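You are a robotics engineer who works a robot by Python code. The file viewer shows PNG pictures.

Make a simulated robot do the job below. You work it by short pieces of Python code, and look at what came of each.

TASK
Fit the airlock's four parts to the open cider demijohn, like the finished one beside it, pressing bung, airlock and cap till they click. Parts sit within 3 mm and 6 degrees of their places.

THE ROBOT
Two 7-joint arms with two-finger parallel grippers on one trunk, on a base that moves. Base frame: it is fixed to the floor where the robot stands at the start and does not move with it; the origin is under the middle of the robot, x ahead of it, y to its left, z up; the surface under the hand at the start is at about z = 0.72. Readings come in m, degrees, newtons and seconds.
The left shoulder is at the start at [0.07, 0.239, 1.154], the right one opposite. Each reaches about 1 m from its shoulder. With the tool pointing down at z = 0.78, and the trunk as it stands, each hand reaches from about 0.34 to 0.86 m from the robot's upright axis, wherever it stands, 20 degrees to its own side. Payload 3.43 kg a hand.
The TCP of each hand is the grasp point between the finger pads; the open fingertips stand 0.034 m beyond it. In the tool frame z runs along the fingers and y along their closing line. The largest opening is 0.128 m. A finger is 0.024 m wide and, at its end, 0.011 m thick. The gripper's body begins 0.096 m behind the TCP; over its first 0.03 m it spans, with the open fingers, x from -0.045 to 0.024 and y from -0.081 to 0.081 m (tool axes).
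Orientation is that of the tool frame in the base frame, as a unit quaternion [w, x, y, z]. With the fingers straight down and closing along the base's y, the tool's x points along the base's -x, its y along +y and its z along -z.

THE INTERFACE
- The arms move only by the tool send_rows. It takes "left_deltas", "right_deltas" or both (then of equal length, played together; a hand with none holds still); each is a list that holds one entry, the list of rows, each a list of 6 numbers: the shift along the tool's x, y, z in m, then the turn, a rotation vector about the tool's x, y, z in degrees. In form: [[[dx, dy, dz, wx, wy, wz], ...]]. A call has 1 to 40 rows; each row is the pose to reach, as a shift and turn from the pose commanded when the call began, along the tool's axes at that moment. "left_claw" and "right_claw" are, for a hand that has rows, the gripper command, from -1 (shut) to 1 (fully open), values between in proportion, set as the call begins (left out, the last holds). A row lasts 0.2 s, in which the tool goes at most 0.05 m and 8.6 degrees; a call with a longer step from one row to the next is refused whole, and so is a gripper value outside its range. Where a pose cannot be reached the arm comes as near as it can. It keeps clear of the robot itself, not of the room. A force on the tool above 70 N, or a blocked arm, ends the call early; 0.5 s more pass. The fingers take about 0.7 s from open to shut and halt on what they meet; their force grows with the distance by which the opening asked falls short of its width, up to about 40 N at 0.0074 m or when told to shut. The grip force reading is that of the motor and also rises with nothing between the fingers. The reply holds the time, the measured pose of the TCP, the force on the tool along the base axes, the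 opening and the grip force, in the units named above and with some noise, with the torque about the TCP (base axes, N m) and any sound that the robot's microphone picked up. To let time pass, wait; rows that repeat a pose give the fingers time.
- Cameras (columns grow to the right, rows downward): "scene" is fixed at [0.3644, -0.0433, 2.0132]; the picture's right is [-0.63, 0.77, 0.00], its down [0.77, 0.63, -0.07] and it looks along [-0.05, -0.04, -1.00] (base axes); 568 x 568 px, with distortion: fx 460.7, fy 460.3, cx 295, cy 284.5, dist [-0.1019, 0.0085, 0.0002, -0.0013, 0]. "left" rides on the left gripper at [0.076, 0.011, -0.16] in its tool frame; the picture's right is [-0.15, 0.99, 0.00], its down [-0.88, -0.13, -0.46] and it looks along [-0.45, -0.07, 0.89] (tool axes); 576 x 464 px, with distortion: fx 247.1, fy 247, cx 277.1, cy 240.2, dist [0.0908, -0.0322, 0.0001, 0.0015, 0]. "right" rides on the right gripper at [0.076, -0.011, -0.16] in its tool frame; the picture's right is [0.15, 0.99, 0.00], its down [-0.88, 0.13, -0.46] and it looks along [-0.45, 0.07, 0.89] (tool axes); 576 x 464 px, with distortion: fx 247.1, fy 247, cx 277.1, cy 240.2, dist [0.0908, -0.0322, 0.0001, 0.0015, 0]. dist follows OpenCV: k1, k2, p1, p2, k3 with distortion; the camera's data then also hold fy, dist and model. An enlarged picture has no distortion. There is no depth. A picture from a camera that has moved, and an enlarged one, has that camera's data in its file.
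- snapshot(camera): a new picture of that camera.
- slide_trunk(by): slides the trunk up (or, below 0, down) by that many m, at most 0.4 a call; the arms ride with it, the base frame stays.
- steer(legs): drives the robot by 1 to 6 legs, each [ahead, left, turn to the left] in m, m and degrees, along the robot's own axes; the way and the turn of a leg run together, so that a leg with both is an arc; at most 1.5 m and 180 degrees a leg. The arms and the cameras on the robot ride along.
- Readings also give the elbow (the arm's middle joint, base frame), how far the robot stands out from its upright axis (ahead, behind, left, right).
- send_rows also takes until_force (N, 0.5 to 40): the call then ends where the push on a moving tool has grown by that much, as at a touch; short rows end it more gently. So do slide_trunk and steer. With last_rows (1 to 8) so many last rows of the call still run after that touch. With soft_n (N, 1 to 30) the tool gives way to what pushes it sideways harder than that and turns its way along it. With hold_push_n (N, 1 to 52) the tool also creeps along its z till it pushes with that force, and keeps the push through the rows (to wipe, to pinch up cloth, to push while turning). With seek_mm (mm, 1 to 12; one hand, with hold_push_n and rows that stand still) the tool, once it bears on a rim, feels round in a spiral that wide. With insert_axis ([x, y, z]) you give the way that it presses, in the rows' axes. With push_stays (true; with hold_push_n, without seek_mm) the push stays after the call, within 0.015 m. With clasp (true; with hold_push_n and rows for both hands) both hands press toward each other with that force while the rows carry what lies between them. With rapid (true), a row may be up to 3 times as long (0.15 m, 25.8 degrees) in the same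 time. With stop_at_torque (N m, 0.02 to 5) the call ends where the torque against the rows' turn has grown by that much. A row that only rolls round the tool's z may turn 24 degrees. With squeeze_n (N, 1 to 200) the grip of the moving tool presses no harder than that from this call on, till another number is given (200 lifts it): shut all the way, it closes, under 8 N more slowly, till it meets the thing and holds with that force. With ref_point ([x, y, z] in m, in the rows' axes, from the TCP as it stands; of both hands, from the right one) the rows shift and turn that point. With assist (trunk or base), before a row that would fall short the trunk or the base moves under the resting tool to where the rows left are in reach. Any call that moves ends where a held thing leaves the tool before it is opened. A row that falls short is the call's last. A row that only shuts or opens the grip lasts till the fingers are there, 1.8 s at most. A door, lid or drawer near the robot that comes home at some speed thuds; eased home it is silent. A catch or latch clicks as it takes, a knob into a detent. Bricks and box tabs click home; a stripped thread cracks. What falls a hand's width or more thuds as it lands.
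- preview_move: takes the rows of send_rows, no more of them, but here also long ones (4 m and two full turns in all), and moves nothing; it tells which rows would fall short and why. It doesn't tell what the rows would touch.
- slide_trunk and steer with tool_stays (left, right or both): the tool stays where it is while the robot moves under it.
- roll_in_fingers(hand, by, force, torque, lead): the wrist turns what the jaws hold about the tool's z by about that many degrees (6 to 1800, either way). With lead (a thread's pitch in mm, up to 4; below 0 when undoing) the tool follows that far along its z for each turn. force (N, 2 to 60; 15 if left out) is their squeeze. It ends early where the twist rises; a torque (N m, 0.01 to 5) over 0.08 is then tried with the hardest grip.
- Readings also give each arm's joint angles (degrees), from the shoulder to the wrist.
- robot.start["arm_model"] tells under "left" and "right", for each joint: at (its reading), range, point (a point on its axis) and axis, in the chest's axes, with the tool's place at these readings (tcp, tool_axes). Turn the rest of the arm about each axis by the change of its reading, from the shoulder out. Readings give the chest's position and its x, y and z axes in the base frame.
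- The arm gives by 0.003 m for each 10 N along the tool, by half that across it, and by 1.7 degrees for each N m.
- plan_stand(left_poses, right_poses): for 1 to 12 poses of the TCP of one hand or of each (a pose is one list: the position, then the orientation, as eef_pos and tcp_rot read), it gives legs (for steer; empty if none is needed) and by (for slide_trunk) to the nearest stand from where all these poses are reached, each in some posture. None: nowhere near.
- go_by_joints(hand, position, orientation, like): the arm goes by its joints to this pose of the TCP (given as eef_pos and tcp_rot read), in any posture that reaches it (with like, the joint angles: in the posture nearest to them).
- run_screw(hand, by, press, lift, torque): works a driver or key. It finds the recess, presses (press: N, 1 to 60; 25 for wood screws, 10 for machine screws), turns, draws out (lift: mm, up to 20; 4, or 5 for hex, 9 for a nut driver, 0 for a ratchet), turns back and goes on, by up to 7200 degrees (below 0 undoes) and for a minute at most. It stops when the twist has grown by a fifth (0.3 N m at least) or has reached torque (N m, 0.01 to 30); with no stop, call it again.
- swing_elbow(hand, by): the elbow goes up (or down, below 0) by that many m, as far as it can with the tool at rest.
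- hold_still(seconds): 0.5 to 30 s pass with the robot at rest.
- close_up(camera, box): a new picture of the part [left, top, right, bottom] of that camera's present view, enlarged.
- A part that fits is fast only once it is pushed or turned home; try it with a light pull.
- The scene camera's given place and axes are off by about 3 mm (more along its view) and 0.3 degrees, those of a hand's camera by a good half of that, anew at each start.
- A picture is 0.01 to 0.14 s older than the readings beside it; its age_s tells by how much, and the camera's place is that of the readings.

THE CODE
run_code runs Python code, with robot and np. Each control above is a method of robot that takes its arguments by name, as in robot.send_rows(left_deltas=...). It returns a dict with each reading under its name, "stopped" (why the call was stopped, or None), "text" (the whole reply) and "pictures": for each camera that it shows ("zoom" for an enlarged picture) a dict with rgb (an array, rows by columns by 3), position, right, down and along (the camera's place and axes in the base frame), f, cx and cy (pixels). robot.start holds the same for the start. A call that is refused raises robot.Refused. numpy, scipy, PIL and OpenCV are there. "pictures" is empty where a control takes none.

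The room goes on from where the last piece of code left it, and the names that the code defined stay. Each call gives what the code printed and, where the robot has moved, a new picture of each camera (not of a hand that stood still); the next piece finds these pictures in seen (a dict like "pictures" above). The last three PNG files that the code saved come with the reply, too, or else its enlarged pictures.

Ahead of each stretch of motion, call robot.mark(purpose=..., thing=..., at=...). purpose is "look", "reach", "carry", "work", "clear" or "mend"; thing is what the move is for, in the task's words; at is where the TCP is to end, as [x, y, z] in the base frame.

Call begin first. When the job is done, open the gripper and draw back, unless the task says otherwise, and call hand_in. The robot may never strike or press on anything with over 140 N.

Request:
begin()

```text
The code runs in /workdir/runs/start0.
t: 0.0
left_eef_pos: [0.5723, 0.1865, 1.0963]
left_tcp_rot: [-0.001, 0.0, 1.0, -0.001]
left_wrist_force: [-0.2, -0.9, 0.2]
left_torque: [-0.01, 0.0, 0.01]
left_grip_width: 0.128
left_grip_force: 0.1
left_joint angles: [101.1, 37.3, -77.1, 103.0, -76.7, 106.8, -111.3]
left_elbow: [0.421, 0.4763, 1.2294]
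right_eef_pos: [0.4297, -0.2971, 1.1514]
right_tcp_rot: [-0.001, 0.0, 1.0, 0.0]
right_wrist_force: [-0.1, -0.1, -0.4]
right_torque: [-0.05, -0.02, 0.01]
right_grip_width: 0.1281
right_grip_force: 0.1
right_joint angles: [104.3, 55.9, -64.8, 123.0, -61.0, 115.1, -104.4]
right_elbow: [0.3236, -0.5744, 1.2314]
trunk travel left (down, up): [-0.634, 0.306]
robot x, y, heading: [0.0011, 0.0009, -0.1]
stands out: [0.624, 0.299, 0.55, 0.657]
chest position: [0.0039, -0.0006, 1.1535]
chest axes: [[1.0, 0.0, -0.0039], [0.0, 1.0, 0.0005], [0.0039, -0.0005, 1.0]]
at 0 s; pictures: scene, right, left
```

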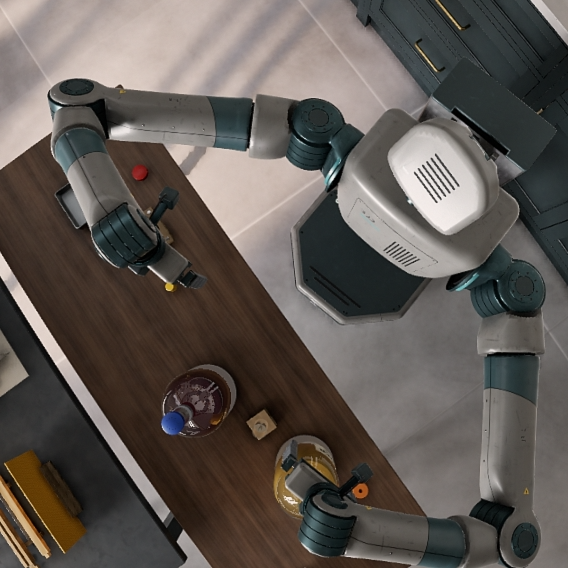

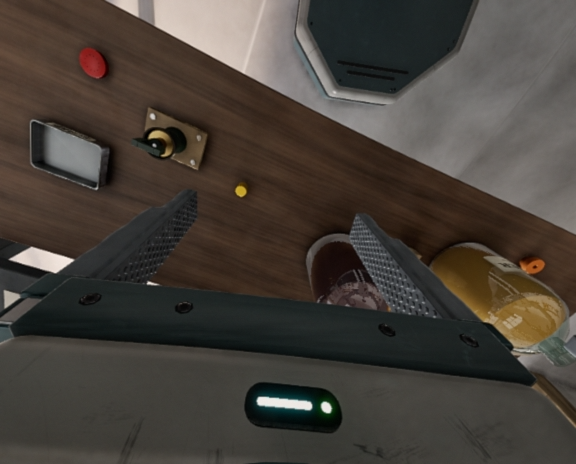

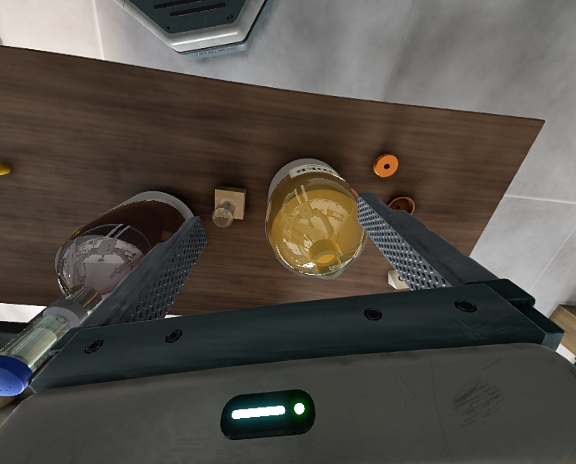

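```python
from PIL import Image
print(robot.start.keys())
for k,v in robot.start['pictures'].items():
    print(k, {a:b for a,b in v.items() if a!='rgb'})
print(robot.start['arm_model'])
def cu(cam,box,name):
    r=robot.close_up(camera=cam,box=box)
    p=r['pictures']['zoom']
    Image.fromarray(p['rgb']).save(name+'.png')
    return p
a=cu('scene',[140,340,300,500],'a')
b=cu('scene',[250,400,410,560],'b')
c=cu('scene',[40,140,220,320],'c')
print({k:v for k,v in a.items() if k!='rgb'}, a['rgb'].shape)
```

```text
dict_keys(['stopped', 'text', 't', 'left_eef_pos', 'left_tcp_rot', 'left_wrist_force', 'left_torque', 'left_grip_width', 'left_grip_force', 'left_joint angles', 'left_elbow', 'right_eef_pos', 'right_tcp_rot', 'right_wrist_force', 'right_torque', 'right_grip_width', 'right_grip_force', 'right_joint angles', 'right_elbow', 'trunk travel left (down, up)', 'robot x, y, heading', 'stands out', 'chest position', 'chest axes', 'pictures', 'arm_model'])
scene {'position': array([ 0.3644, -0.0433,  2.0132]), 'right': array([-0.6323,  0.7747,  0.    ]), 'down': array([ 0.7729,  0.6308, -0.0687]), 'along': array([-0.0533, -0.0435, -0.9976]), 'f': 460.7, 'cx': 295.0, 'cy': 284.5, 'fy': 460.3, 'dist': array([-0.1019,  0.0085,  0.0002, -0.0013,  0.    ]), 'model': 'radial', 'age_s': 0.098}
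right {'position': array([ 0.3544, -0.3082,  1.3109]), 'right': array([-1.466e-01,  9.892e-01,  7.000e-04]), 'down': array([0.8805, 0.1301, 0.4558]), 'along': array([ 0.4508,  0.0674, -0.8901]), 'f': 247.1, 'cx': 277.1, 'cy': 240.2, 'fy': 247.0, 'dist': array([ 0.0908, -0.0322,  0.0001,  0.0015,  0.    ]), 'model': 'radial', 'age_s': 0.016}
left {'position': array([0.4954, 0.1979, 1.2555]), 'right': array([ 1.450e-01,  9.894e-01, -1.000e-04]), 'down': array([ 0.8805, -0.1289,  0.4562]), 'along': array([ 0.4513, -0.0662, -0.8899]), 'f': 247.1, 'cx': 277.1, 'cy': 240.2, 'fy': 247.0, 'dist': array([ 0.0908, -0.0322,  0.0001,  0.0015,  0.    ]), 'model': 'radial', 'age_s': 0.031}
{'left': {'at': [101.06, 37.27, -77.09, 102.97, -76.66, 106.78, -111.27], 'range': [[-66.0, 170.0], [-23.0, 147.0], [-147.0, 147.0], [2.0, 144.0], [-164.0, 164.0], [-115.0, 115.0], [-172.0, 172.0]], 'point': [[0.0655, 0.1639, 0.0005], [0.0655, 0.24, 0.0005], [0.1658, 0.3179, 0.0205], [0.4173, 0.4742, 0.078], [0.4834, 0.3917, 0.1168], [0.5626, 0.1876, 0.1835], [0.563, 0.1876, 0.1285]], 'axis': [[0.0, -1.0, 0.0005], [-0.1956, 0.0005, 0.9807], [-0.7804, -0.6057, -0.1554], [0.3234, -0.1783, -0.9293], [-0.3464, 0.8916, -0.2916], [0.9315, 0.3638, 0.006], [-0.0067, 0.0006, 1.0]], 'slides': [False, False, False, False, False, False, False], 'tcp': [0.5642, 0.1875, -0.0525], 'tool_axes': [[-1.0, -0.0012, -0.0067], [-0.0012, 1.0, -0.0006], [0.0067, -0.0006, -1.0]]}, 'right': {'at': [104.25, 55.86, -64.82, 123.0, -61.02, 115.12, -104.44], 'range': [[-66.0, 170.0], [-23.0, 147.0], [-147.0, 147.0], [2.0, 144.0], [-164.0, 164.0], [-115.0, 115.0], [-172.0, 172.0]], 'point': [[0.0655, -0.1627, 0.0007], [0.0655, -0.2389, 0.0007], [0.1354, -0.3452, 0.0188], [0.3185, -0.5768, 0.0806], [0.3684, -0.496, 0.1409], [0.4195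, -0.2953, 0.2383], [0.4198, -0.2953, 0.1833]], 'axis': [[0.0, -1.0, 0.0005], [0.25, -0.0005, -0.9683], [0.5434, -0.8276, 0.1407], [-0.5672, -0.2384, 0.7883], [0.2231, 0.8769, 0.4257], [-0.9683, 0.2496, -0.0067], [0.0068, -0.0004, -1.0]], 'slides': [False, False, False, False, False, False, False], 'tcp': [0.4211, -0.2954, 0.0023], 'tool_axes': [[-1.0, 0.0002, -0.0068], [0.0002, 1.0, -0.0004], [0.0068, -0.0004, -1.0]]}}
{'position': array([ 0.3644, -0.0433,  2.0132]), 'right': array([-0.6323,  0.7747,  0.    ]), 'down': array([ 0.7729,  0.6308, -0.0687]), 'along': array([-0.0533, -0.0435, -0.9976]), 'f': 1560.7, 'cx': 546.4, 'cy': -188.6, 'age_s': 0.098} (568, 568, 3)
at 0 s; pictures: a.png, b.png, c.png
```

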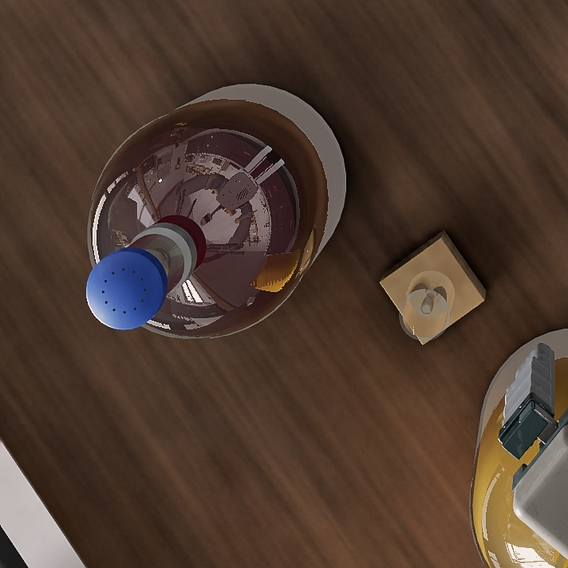

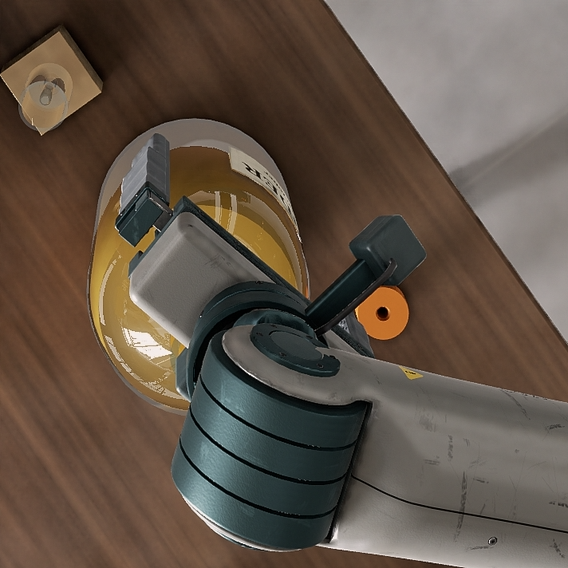

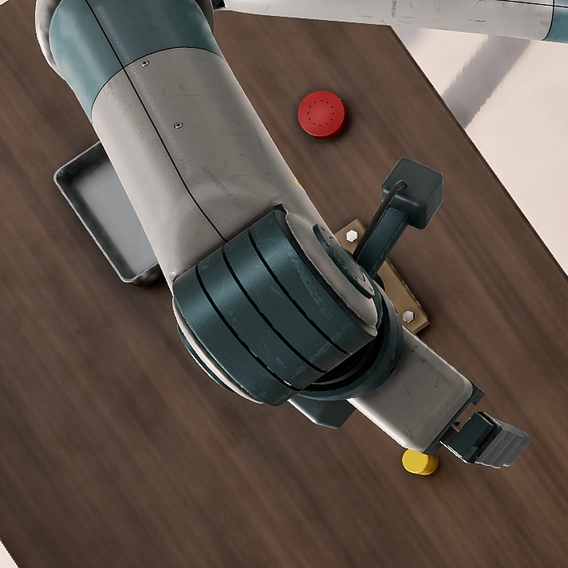

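```python
a=cu('left',[0,180,230,410],'a')
b=cu('left',[190,160,280,250],'b')
c=cu('left',[250,130,440,310],'c')
```

```text
at 0 s; pictures: a.png, b.png, c.png
```

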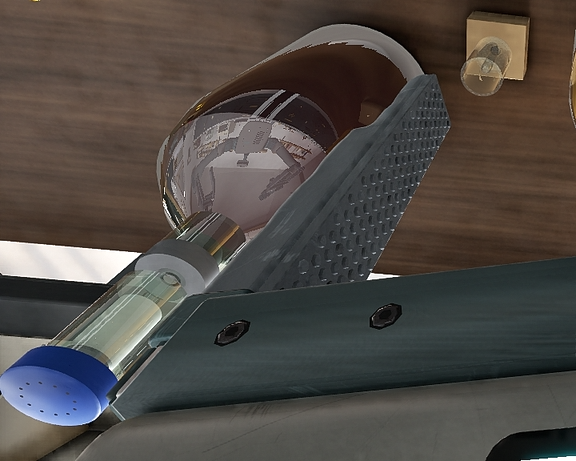

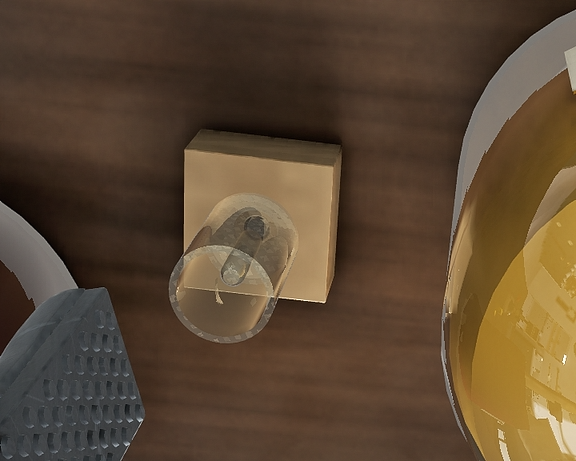

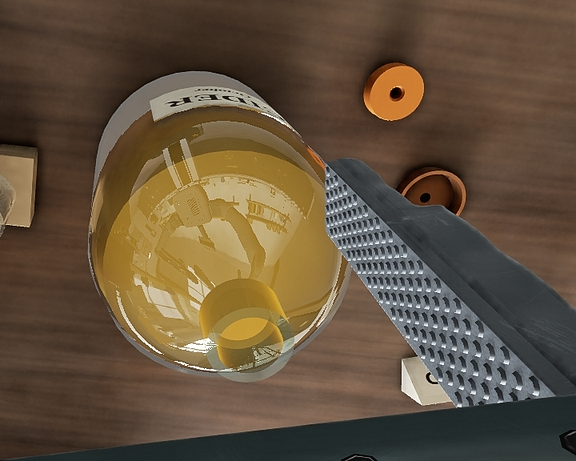

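```python
a=cu('right',[60,30,130,100],'a')
b=cu('right',[210,160,270,220],'b')
c=cu('right',[400,220,576,380],'c')
```

```text
at 0 s; pictures: a.png, b.png, c.png
```

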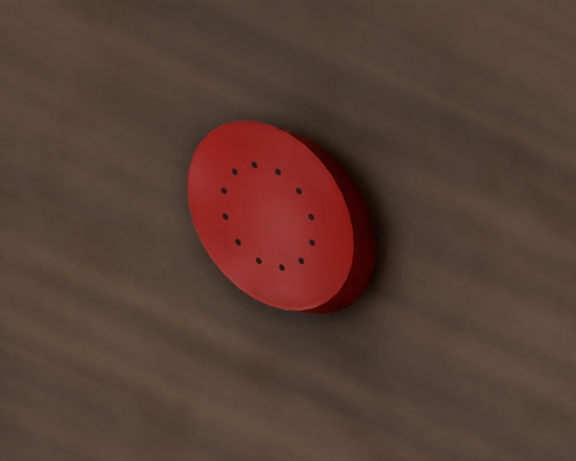

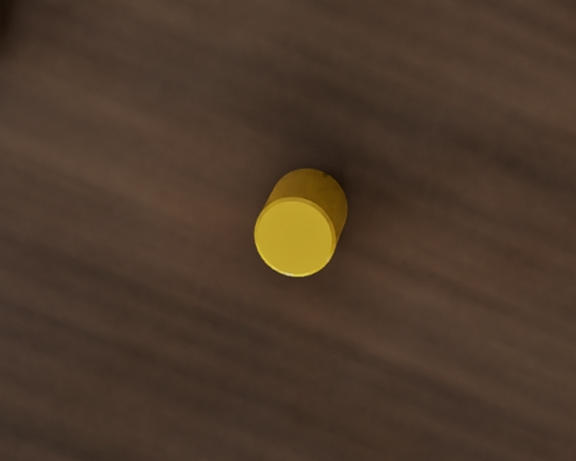

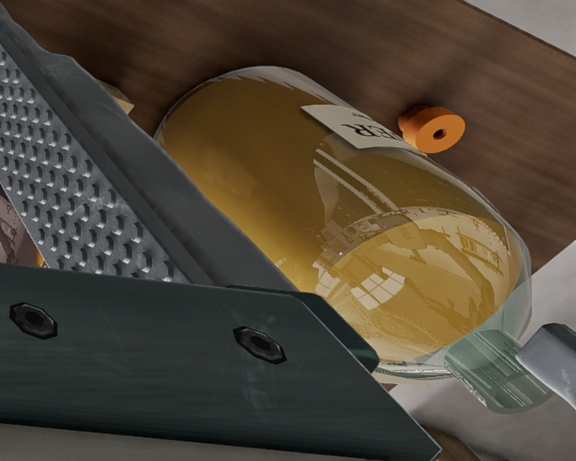

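```python
Lb=cu('left',[360,140,430,220],'a')
Rb=cu('right',[510,245,555,285],'b')
Lf=cu('left',[0,270,130,400],'c')
```

```text
at 0 s; pictures: a.png, b.png, c.png
```

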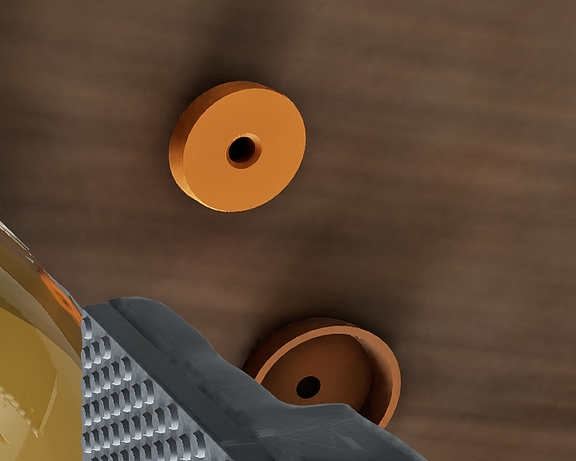

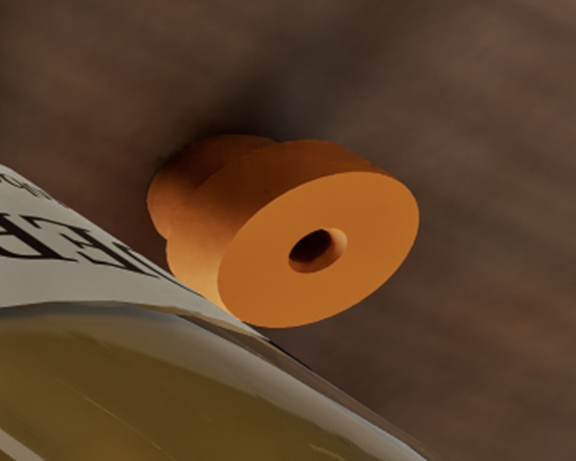

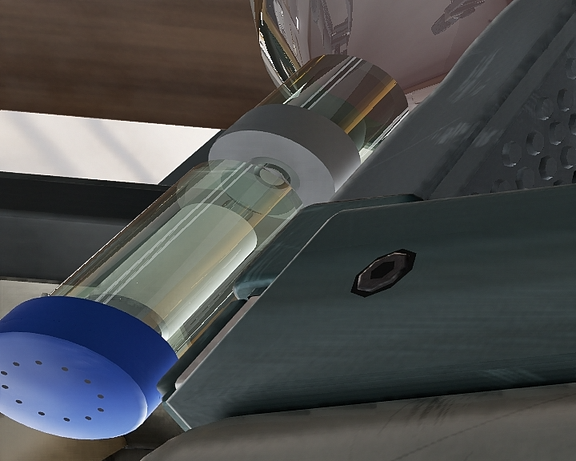

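```python
Sb=cu('scene',[335,465,385,515],'a')
Sa=cu('scene',[235,400,285,450],'b')
Sf=cu('scene',[150,385,210,445],'c')
```

```text
at 0 s; pictures: a.png, b.png, c.png
```

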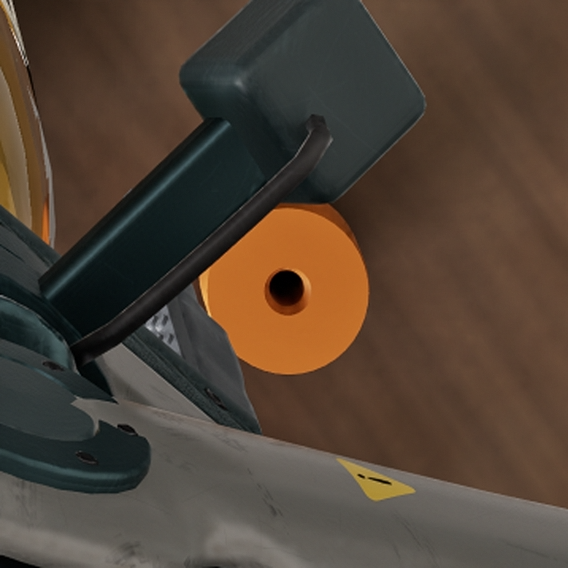

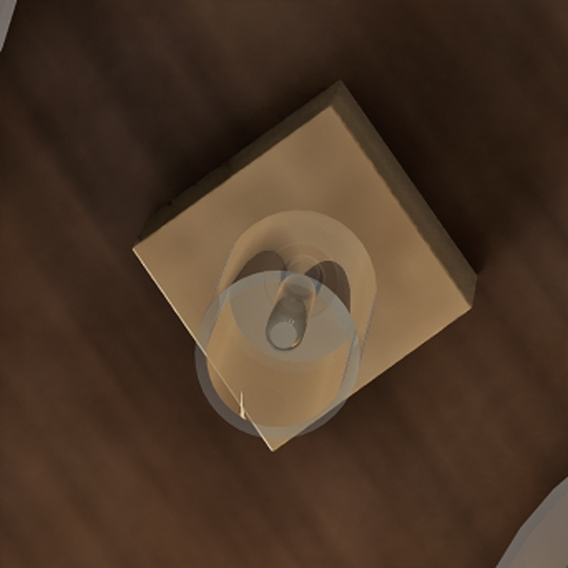

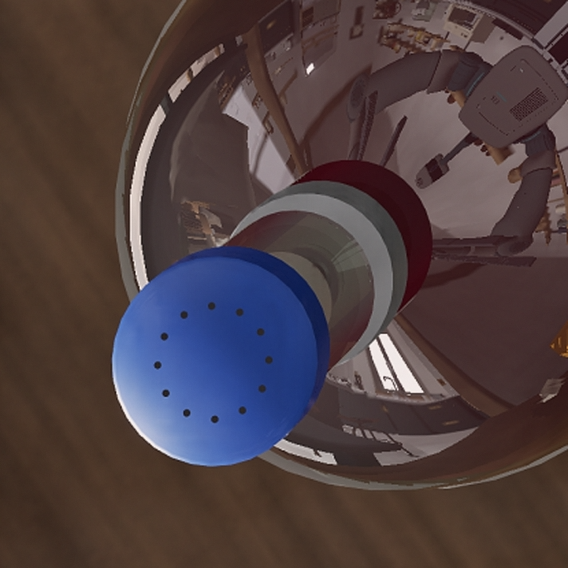

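```python
import cv2
from scipy.spatial.transform import Rotation as Rot
from scipy.optimize import least_squares
def ray(p,u,v):
    if 'dist' in p and p['dist'] is not None:
        K=np.array([[p['f'],0,p['cx']],[0,p.get('fy',p['f']),p['cy']],[0,0,1]])
        x,y=cv2.undistortPoints(np.array([[[u,v]]],float),K,np.array(p['dist'],float))[0,0]
    else:
        x,y=(u-p['cx'])/p['f'],(v-p['cy'])/p.get('fy',p['f'])
    d=np.array(p['right'])*x+np.array(p['down'])*y+np.array(p['along'])
    return np.array(p['position']),d/np.linalg.norm(d)
def proj(p,X):
    X=np.atleast_2d(X)-p['position']
    c=np.stack([X@p['right'],X@p['down'],X@p['along']],1)
    if 'dist' in p and p['dist'] is not None:
        K=np.array([[p['f'],0,p['cx']],[0,p.get('fy',p['f']),p['cy']],[0,0,1]])
        return cv2.projectPoints(c,np.zeros(3),np.zeros(3),K,np.array(p['dist'],float))[0][:,0]
    return np.stack([p['cx']+p['f']*c[:,0]/c[:,2],p['cy']+p.get('fy',p['f'])*c[:,1]/c[:,2]],1)
def onz(p,u,v,z):
    o,d=ray(p,u,v); return o+d*(z-o[2])/d[2]
def tri(*obs):
    A=np.zeros((3,3));b=np.zeros(3);rs=[ray(*o) for o in obs]
    for o,d in rs:
        M=np.eye(3)-np.outer(d,d);A+=M;b+=M@o
    X=np.linalg.solve(A,b)
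    return X,[round(float(np.linalg.norm(np.cross(X-o,d))),4) for o,d in rs]
np.set_printoptions(precision=4,suppress=True)
print('bung top',tri((Lb,244.5,150),(Rb,318,249.5),(Sb,287,292)))
print('bung top L,R',tri((Lb,244.5,150),(Rb,318,249.5)))
print('finished cap',tri((Lf,50,392),(Sf,213,363)))
La=cu('left',[200,175,260,235],'a')
Ln=cu('left',[295,228,355,288],'b')
Rn=cu('right',[526,325,576,375],'c')
```

```text
bung top (array([0.6221, 0.3991, 0.7446]), [0.0015, 0.0017, 0.0008])
bung top L,R (array([0.6214, 0.3979, 0.7456]), [0.0015, 0.0015])
finished cap (array([ 0.6843, -0.0964,  1.098 ]), [0.0007, 0.0007])
at 0 s; pictures: a.png, b.png, c.png
```

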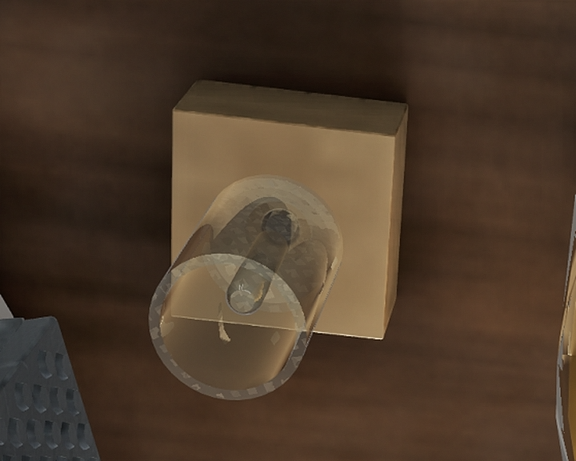

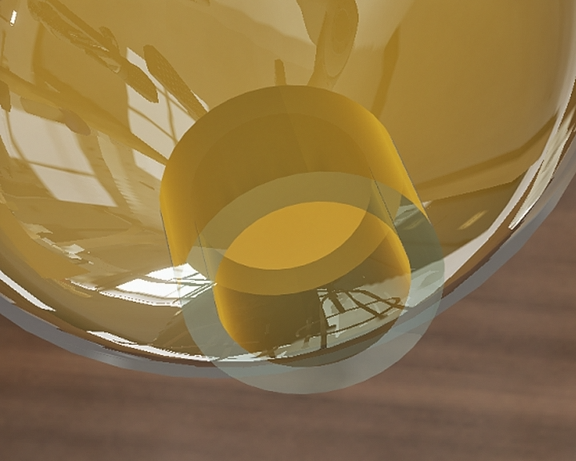

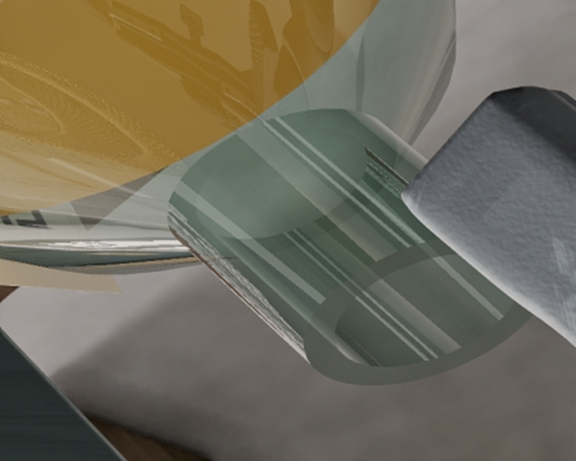

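```python
from PIL import ImageDraw
def circ(c,r,n=360):
    t=np.linspace(0,2*np.pi,n)
    return np.array(c)+r*np.stack([np.cos(t),np.sin(t),0*t],1)
def fitc(obs,x0,z=None):
    def res(x):
        zz=x[3] if z is None else z
        out=[]
        for p,pts in obs:
            for u,v in pts:
                X=onz(p,u,v,zz); out.append(np.hypot(X[0]-x[0],X[1]-x[1])-x[2])
        return np.array(out)*1000
    s=least_squares(res,x0 if z is None else x0[:3])
    return s.x,np.round(np.sqrt(np.mean(s.fun**2)),2)
def over(p,circs,name,scale=1):
    im=Image.fromarray(p['rgb']).resize((p['rgb'].shape[1]*scale,p['rgb'].shape[0]*scale));d=ImageDraw.Draw(im)
    for c,r in circs:
        for u,v in proj(p,circ(c,r,90)):
            u=(u+.5)*scale;v=(v+.5)*scale
            d.ellipse([u-.7,v-.7,u+.7,v+.7],fill=(0,255,0))
    im.save(name+'.png')
no=fitc([(Ln,[(330,172),(443,268),(300,393),(182,300),(400,358)]),(Rn,[(305,350),(365,384),(450,365),(520,322),(330,298),(400,257)])],[.66,.23,.02,.98]);print('neck outer',no)
ni=fitc([(Ln,[(322,202),(410,275),(304,366),(214,290)]),(Rn,[(335,337),(380,366),(450,351),(500,317),(455,255),(380,283)])],[.66,.23,.02,.98]);print('neck inner',ni)
ao=fitc([(La,[(229,253),(150,325),(230,400),(307,328)]),(Sa,[(278,271),(195,355),(278,438),(362,355)])],[.62,.08,.02,.83]);print('airlock rim',ao)
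ab=fitc([(La,[(278,175),(343,245),(225,190),(322,194)]),(Sa,[(300,210),(376,285),(250,228),(350,229)])],[.62,.08,.02,.76]);print('airlock base',ab)
print('tube top',tri((La,245,296),(Sa,284,332)))
for l,s in [((174,110),(133,248)),((395,136),(333,105)),((383,338),(472,307)),((171,316),(273,451))]:
    print('block',tri((La,*l),(Sa,*s)))
print('block bottom',tri((La,408,104),(Sa,341,80)))
bo=fitc([(Lb,[(262,88),(305,135),(228,211),(183,165)]),(Sb,[(369,292),(287,374),(208,280)]),(Rb,[(365,172),(419,215),(270,327),(218,285)])],[.62,.4,.02,.74]);print('bung',bo)
Rc=cu('right',[75,45,111,81],'x');Sc=cu('scene',[125,158,155,188],'a');Sy=cu('scene',[155,272,185,302],'b');Ry=cu('right',[226,175,256,205],'y')
Ly=cu('left',[0,155,30,185],'z')
im=Image.new('RGB',(576*3,464));[im.paste(Image.open(n+'.png'),(576*i,0)) for i,n in enumerate('xyz')];im.save('c.png')
Image.open('a.png').save('a2.png');Image.open('b.png').save('b2.png')
```

```text
neck outer (array([0.6651, 0.2352, 0.0198, 1.0031]), np.float64(0.88))
neck inner (array([0.6643, 0.2348, 0.015 , 1.0034]), np.float64(0.85))
airlock rim (array([0.6502, 0.0727, 0.019 , 0.8288]), np.float64(0.65))
airlock base (array([-436.5858,  -87.9237,  445.8698,    1.2811]), np.float64(1.98))
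tube top (array([0.6506, 0.0725, 0.8068]), [0.0007, 0.0007])
block (array([0.6523, 0.0382, 0.7143]), [0.0268, 0.0268])
block (array([0.6664, 0.0711, 0.5623]), [0.0163, 0.0163])
block (array([0.6262, 0.1068, 0.8604]), [0.0219, 0.0219])
block (array([0.6421, 0.0771, 0.8766]), [0.0125, 0.0125])
block bottom (array([0.6678, 0.0711, 0.5159]), [0.0154, 0.0154])
bung (array([0.6215, 0.3982, 0.0207, 0.7456]), np.float64(1.16))
at 0 s; pictures: c.png, a2.png, b2.png
```

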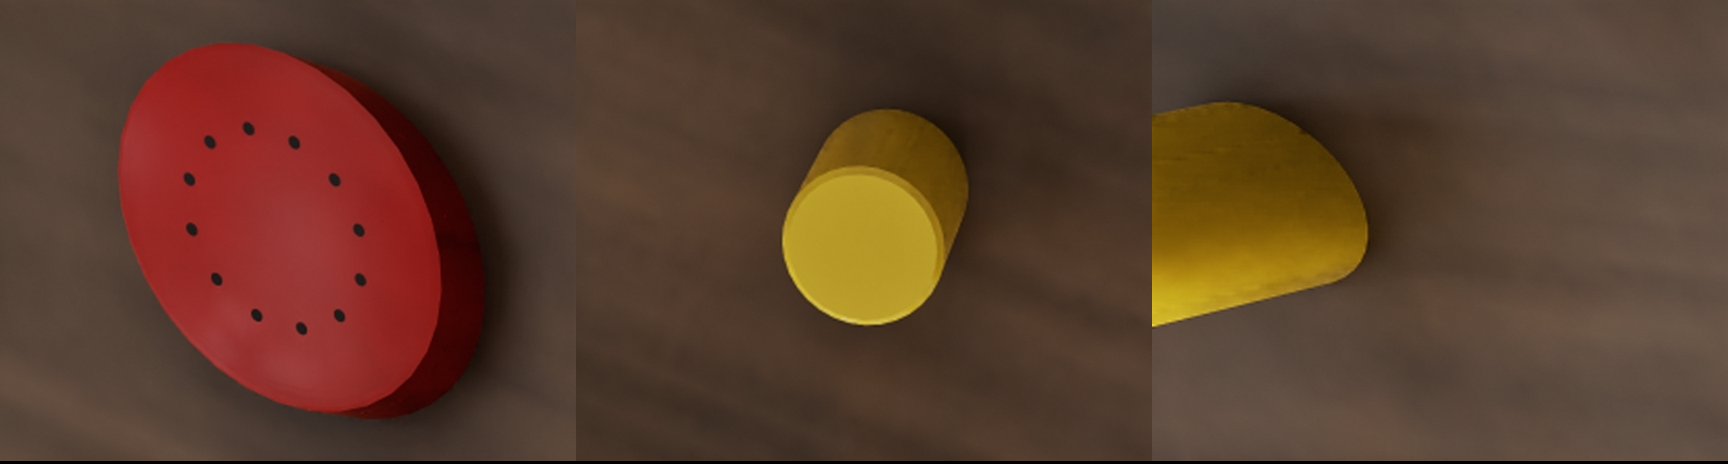

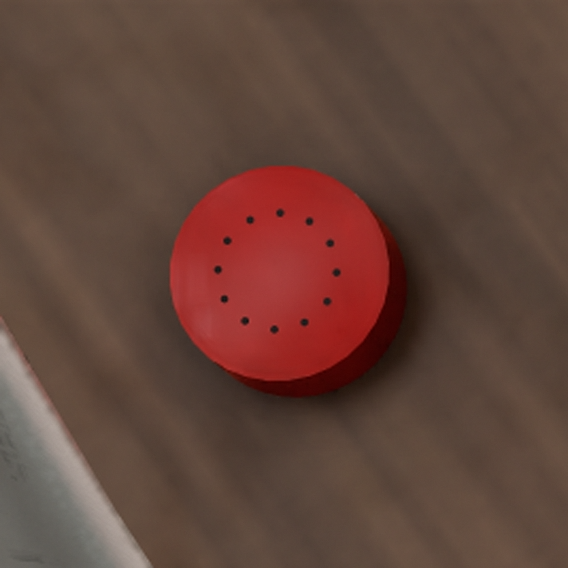

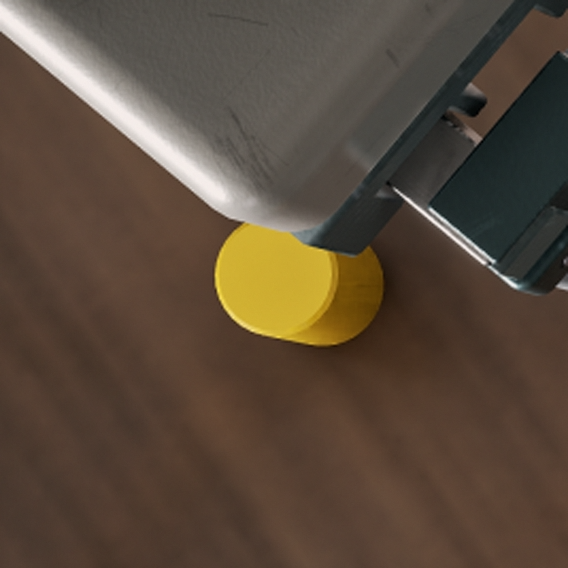

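```python
print('cap top',tri((Rc,275,229),(Sc,277.3,271.3)))
co=fitc([(Rc,[(230,43),(119,170),(330,411),(441,290),(380,128),(180,330)]),(Sc,[(283,166),(170,273),(278,381),(389,273)])],[.3,-.6,.02,.73]);print('cap rim',co)
for z in (.715,.72,.725):
    print('cap bottom R',z,fitc([(Rc,[(485,300),(375,418),(450,390),(460,195)])],[.3,-.6,.02],z), 'S',fitc([(Sc,[(406,290),(298,397),(375,365),(250,385)])],[.3,-.6,.02],z))
fo=fitc([(Ry,[(860-576,166),(782-576,243),(868-576,325),(945-576,248)]),(Sy,[(215,276),(277,337),(339,276),(233,233)])],[.5,-.36,.012,.76]);print('float top',fo)
fb=fitc([(Ry,[(888-576,109),(968-576,190),(945-576,133),(835-576,128)]),(Sy,[(383,287),(322,346),(366,329),(370,248)]),(Ly,[(1225-1152,102),(1367-1152,230),(1320-1152,143),(1345-1152,276)])],fo[0]);print('float bot',fb)
for l,s in [((174,110),(333,105)),((395,136),(472,307)),((383,338),(273,451)),((171,316),(133,248))]:
    print('block',tri((La,*l),(Sa,*s)))
print('block bottom',tri((La,408,104),(Sa,477,275)),tri((La,197,80),(Sa,341,80)))
for z in (.75,.76,.77):
  print(z,fitc([(La,[(278,175),(343,245),(225,193),(322,194)])],[.65,.072,.019],z),fitc([(Sa,[(300,210),(376,285),(250,228),(350,229)])],[.65,.072,.019],z))
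print('fin bung',fitc([(Lf,[(255,130),(209,155),(335,195),(300,146)]),(Sf,[(305,193),(392,280),(370,222),(370,338),(245,219)])],[.684,-.096,.02,1.015]))
print('fin cap',fitc([(Lf,[(30,332),(146,410),(90,352),(90,439)]),(Sf,[(214,258),(113,360),(214,466),(318,362)])],[.684,-.096,.02,1.09]))
print('pot',onz(Lb,308,387,.72))
S=robot.start['pictures']['scene']
print([onz(S,*uv,.72) for uv in [(163,145),(425,515),(0,245),(210,565)]])
```

```text
cap top (array([ 0.3314, -0.6361,  0.7672]), [0.0031, 0.0031])
cap rim (array([ 0.3321, -0.6359,  0.0212,  0.7667]), np.float64(2.23))
cap bottom R 0.715 (array([286.6341, 522.3551, 596.232 ]), np.float64(3.87)) S (array([156.69  , 475.6625, 501.3097]), np.float64(4.45))
cap bottom R 0.72 (array([ 91.5865, 166.053 , 190.034 ]), np.float64(3.84)) S (array([142.4547, 432.3141, 455.6815]), np.float64(4.44))
cap bottom R 0.725 (array([ 80.6488, 146.0707, 167.2515]), np.float64(3.81)) S (array([ 41.182 , 123.8019, 130.9703]), np.float64(4.42))
float top (array([ 0.5224, -0.3645,  0.012 ,  0.753 ]), np.float64(1.72))
float bot (array([ 0.5229, -0.365 ,  0.0125,  0.7195]), np.float64(1.59))
block (array([0.6138, 0.052 , 0.7547]), [0.0013, 0.0013])
block (array([0.6292, 0.1091, 0.7562]), [0.001, 0.001])
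block (array([0.6865, 0.0936, 0.7553]), [0.0008, 0.0008])
block (array([0.671 , 0.0361, 0.7553]), [0.0011, 0.0011])
block bottom (array([0.6292, 0.109 , 0.7241]), [0.0011, 0.0011]) (array([0.6136, 0.0519, 0.7246]), [0.0013, 0.0013])
0.75 (array([0.6557, 0.0697, 0.0184]), np.float64(0.13)) (array([0.6528, 0.0739, 0.0189]), np.float64(0.03))
0.76 (array([0.6525, 0.0723, 0.0181]), np.float64(0.13)) (array([0.6505, 0.073 , 0.0188]), np.float64(0.03))
0.77 (array([0.6493, 0.0748, 0.0177]), np.float64(0.13)) (array([0.6483, 0.072 , 0.0186]), np.float64(0.03))
fin bung (array([ 0.6848, -0.0966,  0.0207,  1.0182]), np.float64(0.72))
fin cap (array([ 0.6839, -0.0962,  0.0224,  1.0973]), np.float64(0.53))
pot [0.7244 0.4366 0.72  ]
[array([ 0.222 , -0.6576,  0.72  ]), array([0.568 , 0.5964, 0.72  ]), array([ 0.7557, -0.8493,  0.72  ]), array([1.0599, 0.2164, 0.72  ])]
at 0 s; pictures: none, as the robot has not moved
```

```python
Lj=cu('left',[250,140,390,290],'x'); Rj=cu('right',[400,220,576,380],'y')
NK=np.array([.665,.235])
prof=[(.725,.08),(.80,.08),(.89,.08),(.92,.073),(.945,.055),(.965,.022),(1.003,.02)]
over(Lj,[((*NK,z),r) for z,r in prof],'a');over(Rj,[((*NK,z),r) for z,r in prof],'b')
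def q2R(q): return Rot.from_quat([q[1],q[2],q[3],q[0]])
def R2q(R): x,y,z,w=R.as_quat(); return [w,x,y,z]
R0=q2R([0,0,1,0])
def down(psi): return Rot.from_euler('z',psi,degrees=True)*R0
last=dict(robot.start)
cmd={h:(np.array(last[h+'_eef_pos']),q2R(last[h+'_tcp_rot'])) for h in('left','right')}
def rel(h,p,R):
    p0,Q=cmd[h]
    return [float(x) for x in list(Q.inv().apply(np.array(p)-p0))+list((Q.inv()*R).as_rotvec(degrees=True))]
for psi in(-30,-40,-55):
    r=robot.preview_move(left_deltas=[[rel('left',[.6,.39,1.04],down(psi*.7)),rel('left',[.621,.398,.765],down(psi)),rel('left',[.621,.398,1.08],down(psi)),rel('left',[.665,.235,1.07],down(psi)),rel('left',[.65,.073,1.08],down(psi)),rel('left',[.65,.073,.82],down(psi)),rel('left',[.65,.073,1.15],down(psi)),rel('left',[.665,.235,1.15],down(psi))]])
    print(psi,r['text'])
for psi in (0,30,60):
    print(psi,robot.plan_stand(right_poses=[[.522,-.365,.78]+R2q(down(0)),[.33,-.65,.76]+R2q(down(0)),[.665,.235,1.17]+R2q(down(psi)),[.665,.235,1.11]+R2q(down(psi))]))
```

```text
-30 every row is in reach
-40 left hand would fall short: row 2, 3, 4 (row 2: joint 7 at its end (1 is at the shoulder); short by 0.169 m and 8.0 degrees; another posture of the arm reaches the last pose; with assist the robot looks for a place from which the rows are in reach)
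-55 left hand would fall short: row 1, 2, 3, 4, 5, 8 (row 1: joint 6, 7 at its end (1 is at the shoulder); short by 0.013 m and 2.0 degrees; another posture of the arm reaches the last pose; with assist the robot looks for a place from which the rows are in reach)
0 {'stopped': None, 'text': 'legs: [[0.15, 0.15, 0.0]]\nby: 0.0', 'legs': [[0.15, 0.15, 0.0]], 'by': 0.0, 'pictures': {}}
30 {'stopped': None, 'text': 'legs: [[0.15, 0.15, 0.0]]\nby: 0.0', 'legs': [[0.15, 0.15, 0.0]], 'by': 0.0, 'pictures': {}}
60 {'stopped': None, 'text': 'legs: [[0.15, 0.15, 0.0]]\nby: 0.0', 'legs': [[0.15, 0.15, 0.0]], 'by': 0.0, 'pictures': {}}
at 0 s; pictures: scene, y.png, a.png, b.png
```

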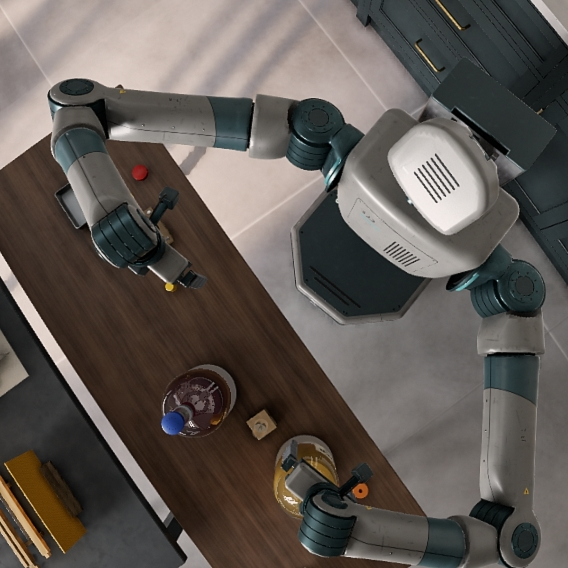

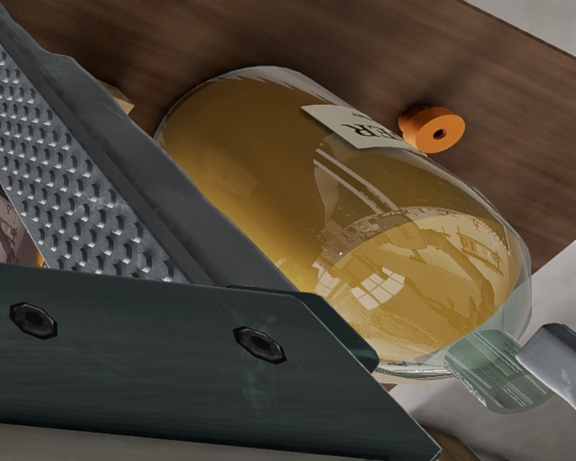

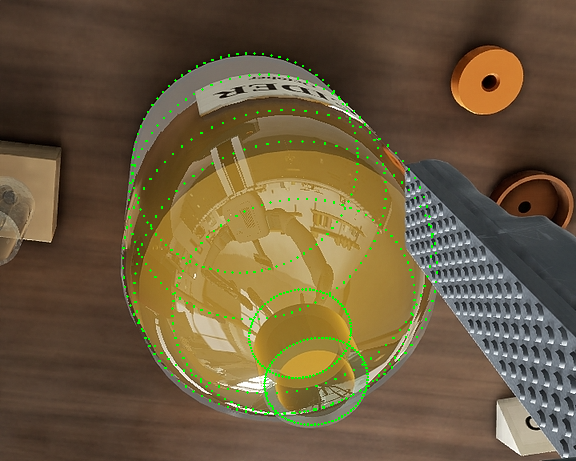

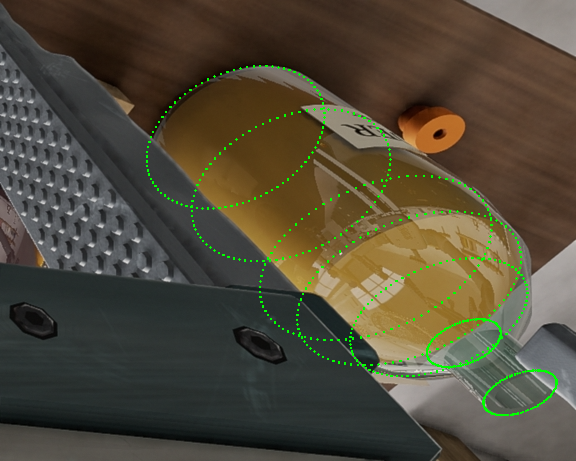

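```python
from scipy.spatial.transform import Slerp
from scipy.ndimage import gaussian_filter1d
def claw(w): return float(np.clip(w/.064-1,-1,1))
def path(h,wps,step=.04,astep=7.5,blend=.025,n=None):
    P=[cmd[h][0]]+[np.array(w[0],float) for w in wps]; Rs=[cmd[h][1]]+[w[1] for w in wps]
    L=[0]
    for i in range(1,len(P)):
        L.append(L[-1]+max(np.linalg.norm(P[i]-P[i-1]),np.degrees((Rs[i-1].inv()*Rs[i]).magnitude())/astep*step,1e-4))
    s=np.linspace(0,L[-1],600); X=np.stack([np.interp(s,L,[p[k] for p in P]) for k in range(3)],1)
    if len(P)>2:
        E=np.concatenate([2*X[0]-X[:0:-1],X,2*X[-1]-X[-2::-1]])
        X=gaussian_filter1d(E,blend/(s[1]),axis=0)[599:1199]
    sl=Slerp(L,Rot.concatenate(Rs))
    if n is None: n=max(2,int(np.ceil(L[-1]/step))+2)
    w=np.ones(n)
    if n>=5: w[0]=.4;w[1]=.8;w[-1]=.25;w[-2]=.6
    elif n>=3: w[0]=.6;w[-1]=.4
    u=np.minimum(np.cumsum(w)/w.sum()*L[-1],L[-1])
    return [(np.array([np.interp(t,s,X[:,k]) for k in range(3)]),sl(t)) for t in u]
def send(left=None,right=None,**kw):
    global last
    a={}
    for h,ps in(('left',left),('right',right)):
        if ps is not None: a[h+'_deltas']=[[rel(h,p,R) for p,R in ps]]
    r=robot.send_rows(**a,**kw); last=r
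    for h,ps in(('left',left),('right',right)):
        if ps is not None:
            if r['stopped'] or 'hold_push_n' in kw or 'soft_n' in kw: cmd[h]=(np.array(r[h+'_eef_pos']),q2R(r[h+'_tcp_rot']))
            else: cmd[h]=ps[-1]
    print(r['text']); return r
RL=down(-27)
ps=path('left',[([.612,.40,1.07],down(-20)),([.621,.398,.82],RL)],blend=.035)
print(np.array([p for p,_ in ps]))
pv=robot.preview_move(left_deltas=[[rel('left',*p) for p in ps]])['text'];print(pv)
if 'every row' in pv:
    robot.mark(purpose='reach',thing='bung',at=[.621,.398,.77])
    r=send(left=ps,left_claw=claw(.068))
```

```text
[[0.5751 0.2017 1.0944]
 [0.5808 0.2321 1.0907]
 [0.5878 0.2701 1.086 ]
 [0.5949 0.308  1.0813]
 [0.6018 0.3452 1.0759]
 [0.608  0.3768 1.0656]
 [0.612  0.3944 1.0427]
 [0.6141 0.399  1.0081]
 [0.6156 0.3992 0.9697]
 [0.617  0.3989 0.9308]
 [0.6184 0.3986 0.8919]
 [0.6198 0.3983 0.8531]
 [0.6207 0.3981 0.8297]
 [0.621  0.398  0.82  ]]
every row is in reach
t: 4.0
left_eef_pos: [0.6205, 0.399, 0.8206]
left_tcp_rot: [-0.001, 0.234, 0.972, 0.001]
left_wrist_force: [0.2, 0.5, -0.5]
left_torque: [-0.04, -0.02, 0.01]
left_grip_width: 0.0681
left_grip_force: 0.0
left_joint angles: [81.8, 55.9, -92.3, 93.2, -95.3, 81.2, -169.2]
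left_elbow: [0.3331, 0.5759, 1.1167]
right_eef_pos: [0.4291, -0.2958, 1.1512]
right_tcp_rot: [-0.001, 0.0, 1.0, 0.0]
right_wrist_force: [-0.3, 0.1, 0.6]
right_torque: [0.02, 0.01, -0.01]
right_grip_width: 0.1281
right_grip_force: 0.0
right_joint angles: [104.2, 55.8, -64.8, 122.9, -61.0, 115.1, -104.5]
right_elbow: [0.3261, -0.5771, 1.2292]
left joints allow a turn about the tool's z of: [0.0, -340.0]
trunk travel left (down, up): [-0.634, 0.306]
robot x, y, heading: [0.0011, 0.0009, -0.1]
stands out: [0.675, 0.299, 0.651, 0.656]
chest position: [0.0035, 0.001, 1.1528]
chest axes: [[1.0, 0.0, -0.0037], [0.0, 1.0, -0.0002], [0.0037, 0.0002, 1.0]]
at 4 s; pictures: scene, left
```

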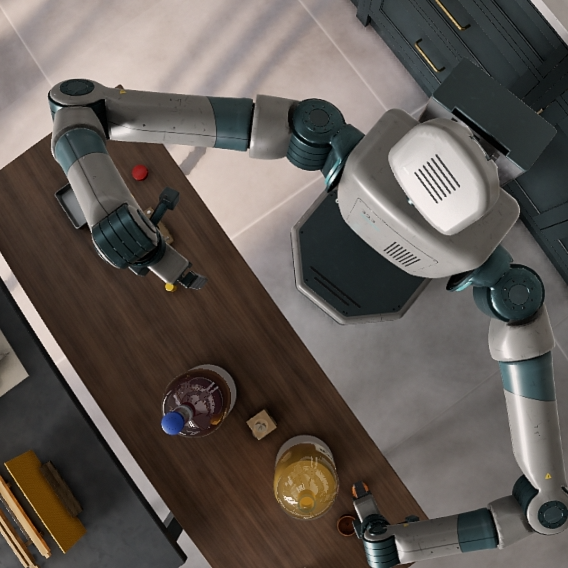

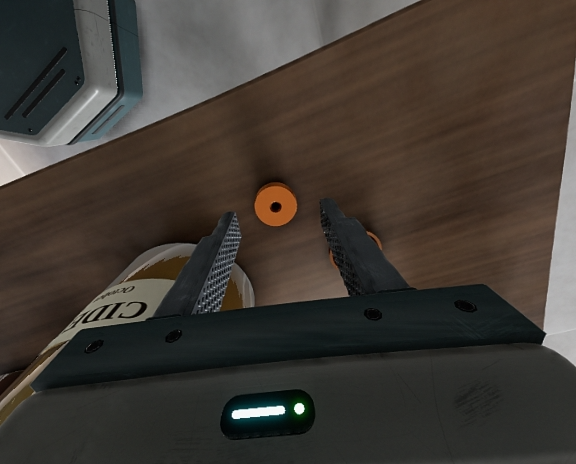

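```python
Lb2=cu('left',[241,170,311,240],'a'); Lg=cu('left',[205,170,355,290],'b'); Sn=cu('scene',[286,480,326,520],'c')
print(Lb2['position'],Lb2['along'],Lb2['right'])
```

```text
[0.557  0.4442 0.9808] [ 0.3707 -0.2613 -0.8912] [0.5794 0.815  0.0021]
at 4 s; pictures: a.png, b.png, c.png
```

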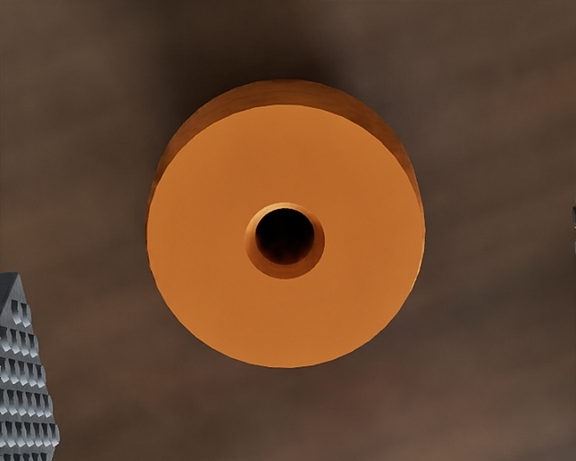

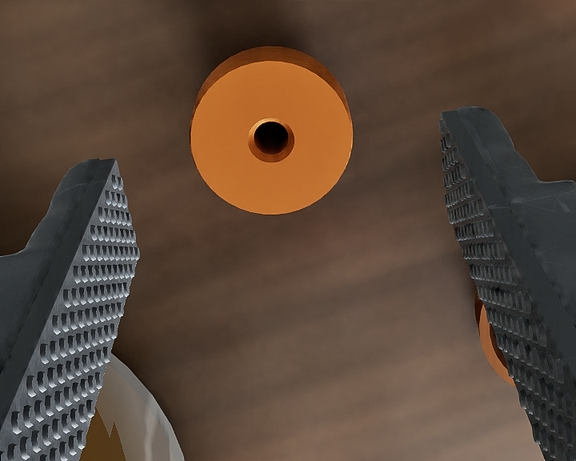

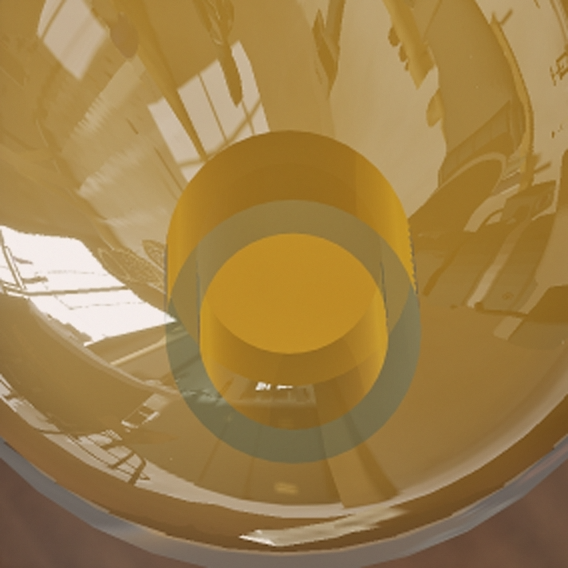

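```python
def intool(p,h,rd=None):
    rd=rd or last
    o=np.array(rd[h+'_eef_pos']);Q=q2R(rd[h+'_tcp_rot']).inv()
    q=dict(p);q['position']=Q.apply(p['position']-o)
    for k in('right','down','along'): q[k]=Q.apply(p[k])
    return q
T=intool(Lg,'left');print(T['position'],T['along'],T['right'])
for uv in[(114,159),(140,257),(441,112),(444,207)]: print(onz(T,*uv,.034))
print(tri((Lb,244.5,150),(Lb2,285.5,240.5)),tri((Lb,244.5,150),(Lb2,285.5,240.5),(Rb,318,249.5),(Sb,287,292)))
b2=[(285,104),(147,240),(285,368),(425,238)]
for z in(.745,.75,.755):
    print(z,fitc([(Lb2,b2)],[.62,.4,.02],z),fitc([(Lb,[(262,88),(305,135),(228,211),(183,165)])],[.62,.4,.02],z),fitc([(Sb,[(369,292),(287,374),(208,280)])],[.62,.4,.02],z))
for z in (.73,.735,.74): print(z,onz(Lb2,285,79,z)-onz(Lb2,285,104,.749))
nO=[(293,199),(166,330),(293,463),(421,330)]
print(fitc([(Sn,nO),(Ln,[(330,172),(443,268),(300,393),(182,300),(400,358)]),(Rn,[(305,350),(365,384),(450,365),(520,322),(330,298),(400,257)])],[.66,.23,.02,1.0]))
print(fitc([(Sn,nO)],[.66,.23,.02],1.003),fitc([(Ln,[(330,172),(443,268),(300,393),(182,300),(400,358)])],[.66,.23,.02],1.003))
c=onz(Rb,318,249.5,.749)
over(Rb,[(c,.0207),(c-[0,0,.014],.0207),(c-[0,0,.030],.0145)],'a')
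```

```text
[ 0.0775  0.0116 -0.16  ] [-0.4512 -0.0653  0.89  ] [-0.145   0.9894 -0.001 ]
[ 0.0107 -0.0336  0.034 ]
[-0.0133 -0.033   0.034 ]
[0.0109 0.0369 0.034 ]
[-0.0109  0.036   0.034 ]
(array([0.6223, 0.3964, 0.7488]), [0.0002, 0.0002]) (array([0.6217, 0.3972, 0.7474]), [0.0008, 0.0016, 0.0025, 0.0015])
0.745 (array([0.6238, 0.3956, 0.021 ]), np.float64(0.04)) (array([0.6232, 0.3976, 0.0206]), np.float64(0.07)) (array([0.6222, 0.3996, 0.0207]), np.float64(0.0))
0.75 (array([0.6223, 0.3966, 0.0205]), np.float64(0.04)) (array([0.622 , 0.3957, 0.0204]), np.float64(0.07)) (array([0.6212, 0.3978, 0.0206]), np.float64(0.0))
0.755 (array([0.6209, 0.3977, 0.0201]), np.float64(0.04)) (array([0.6207, 0.3937, 0.0202]), np.float64(0.06)) (array([0.6202, 0.3961, 0.0205]), np.float64(0.0))
0.73 [ 0.0008 -0.0007 -0.019 ]
0.735 [-0.0001  0.     -0.014 ]
0.74 [-0.0011  0.0008 -0.009 ]
(array([0.6649, 0.2352, 0.0201, 1.0031]), np.float64(0.84))
(array([0.6647, 0.2354, 0.0206]), np.float64(0.04)) (array([0.6659, 0.2348, 0.0205]), np.float64(0.07))
at 4 s; pictures: a.png
```

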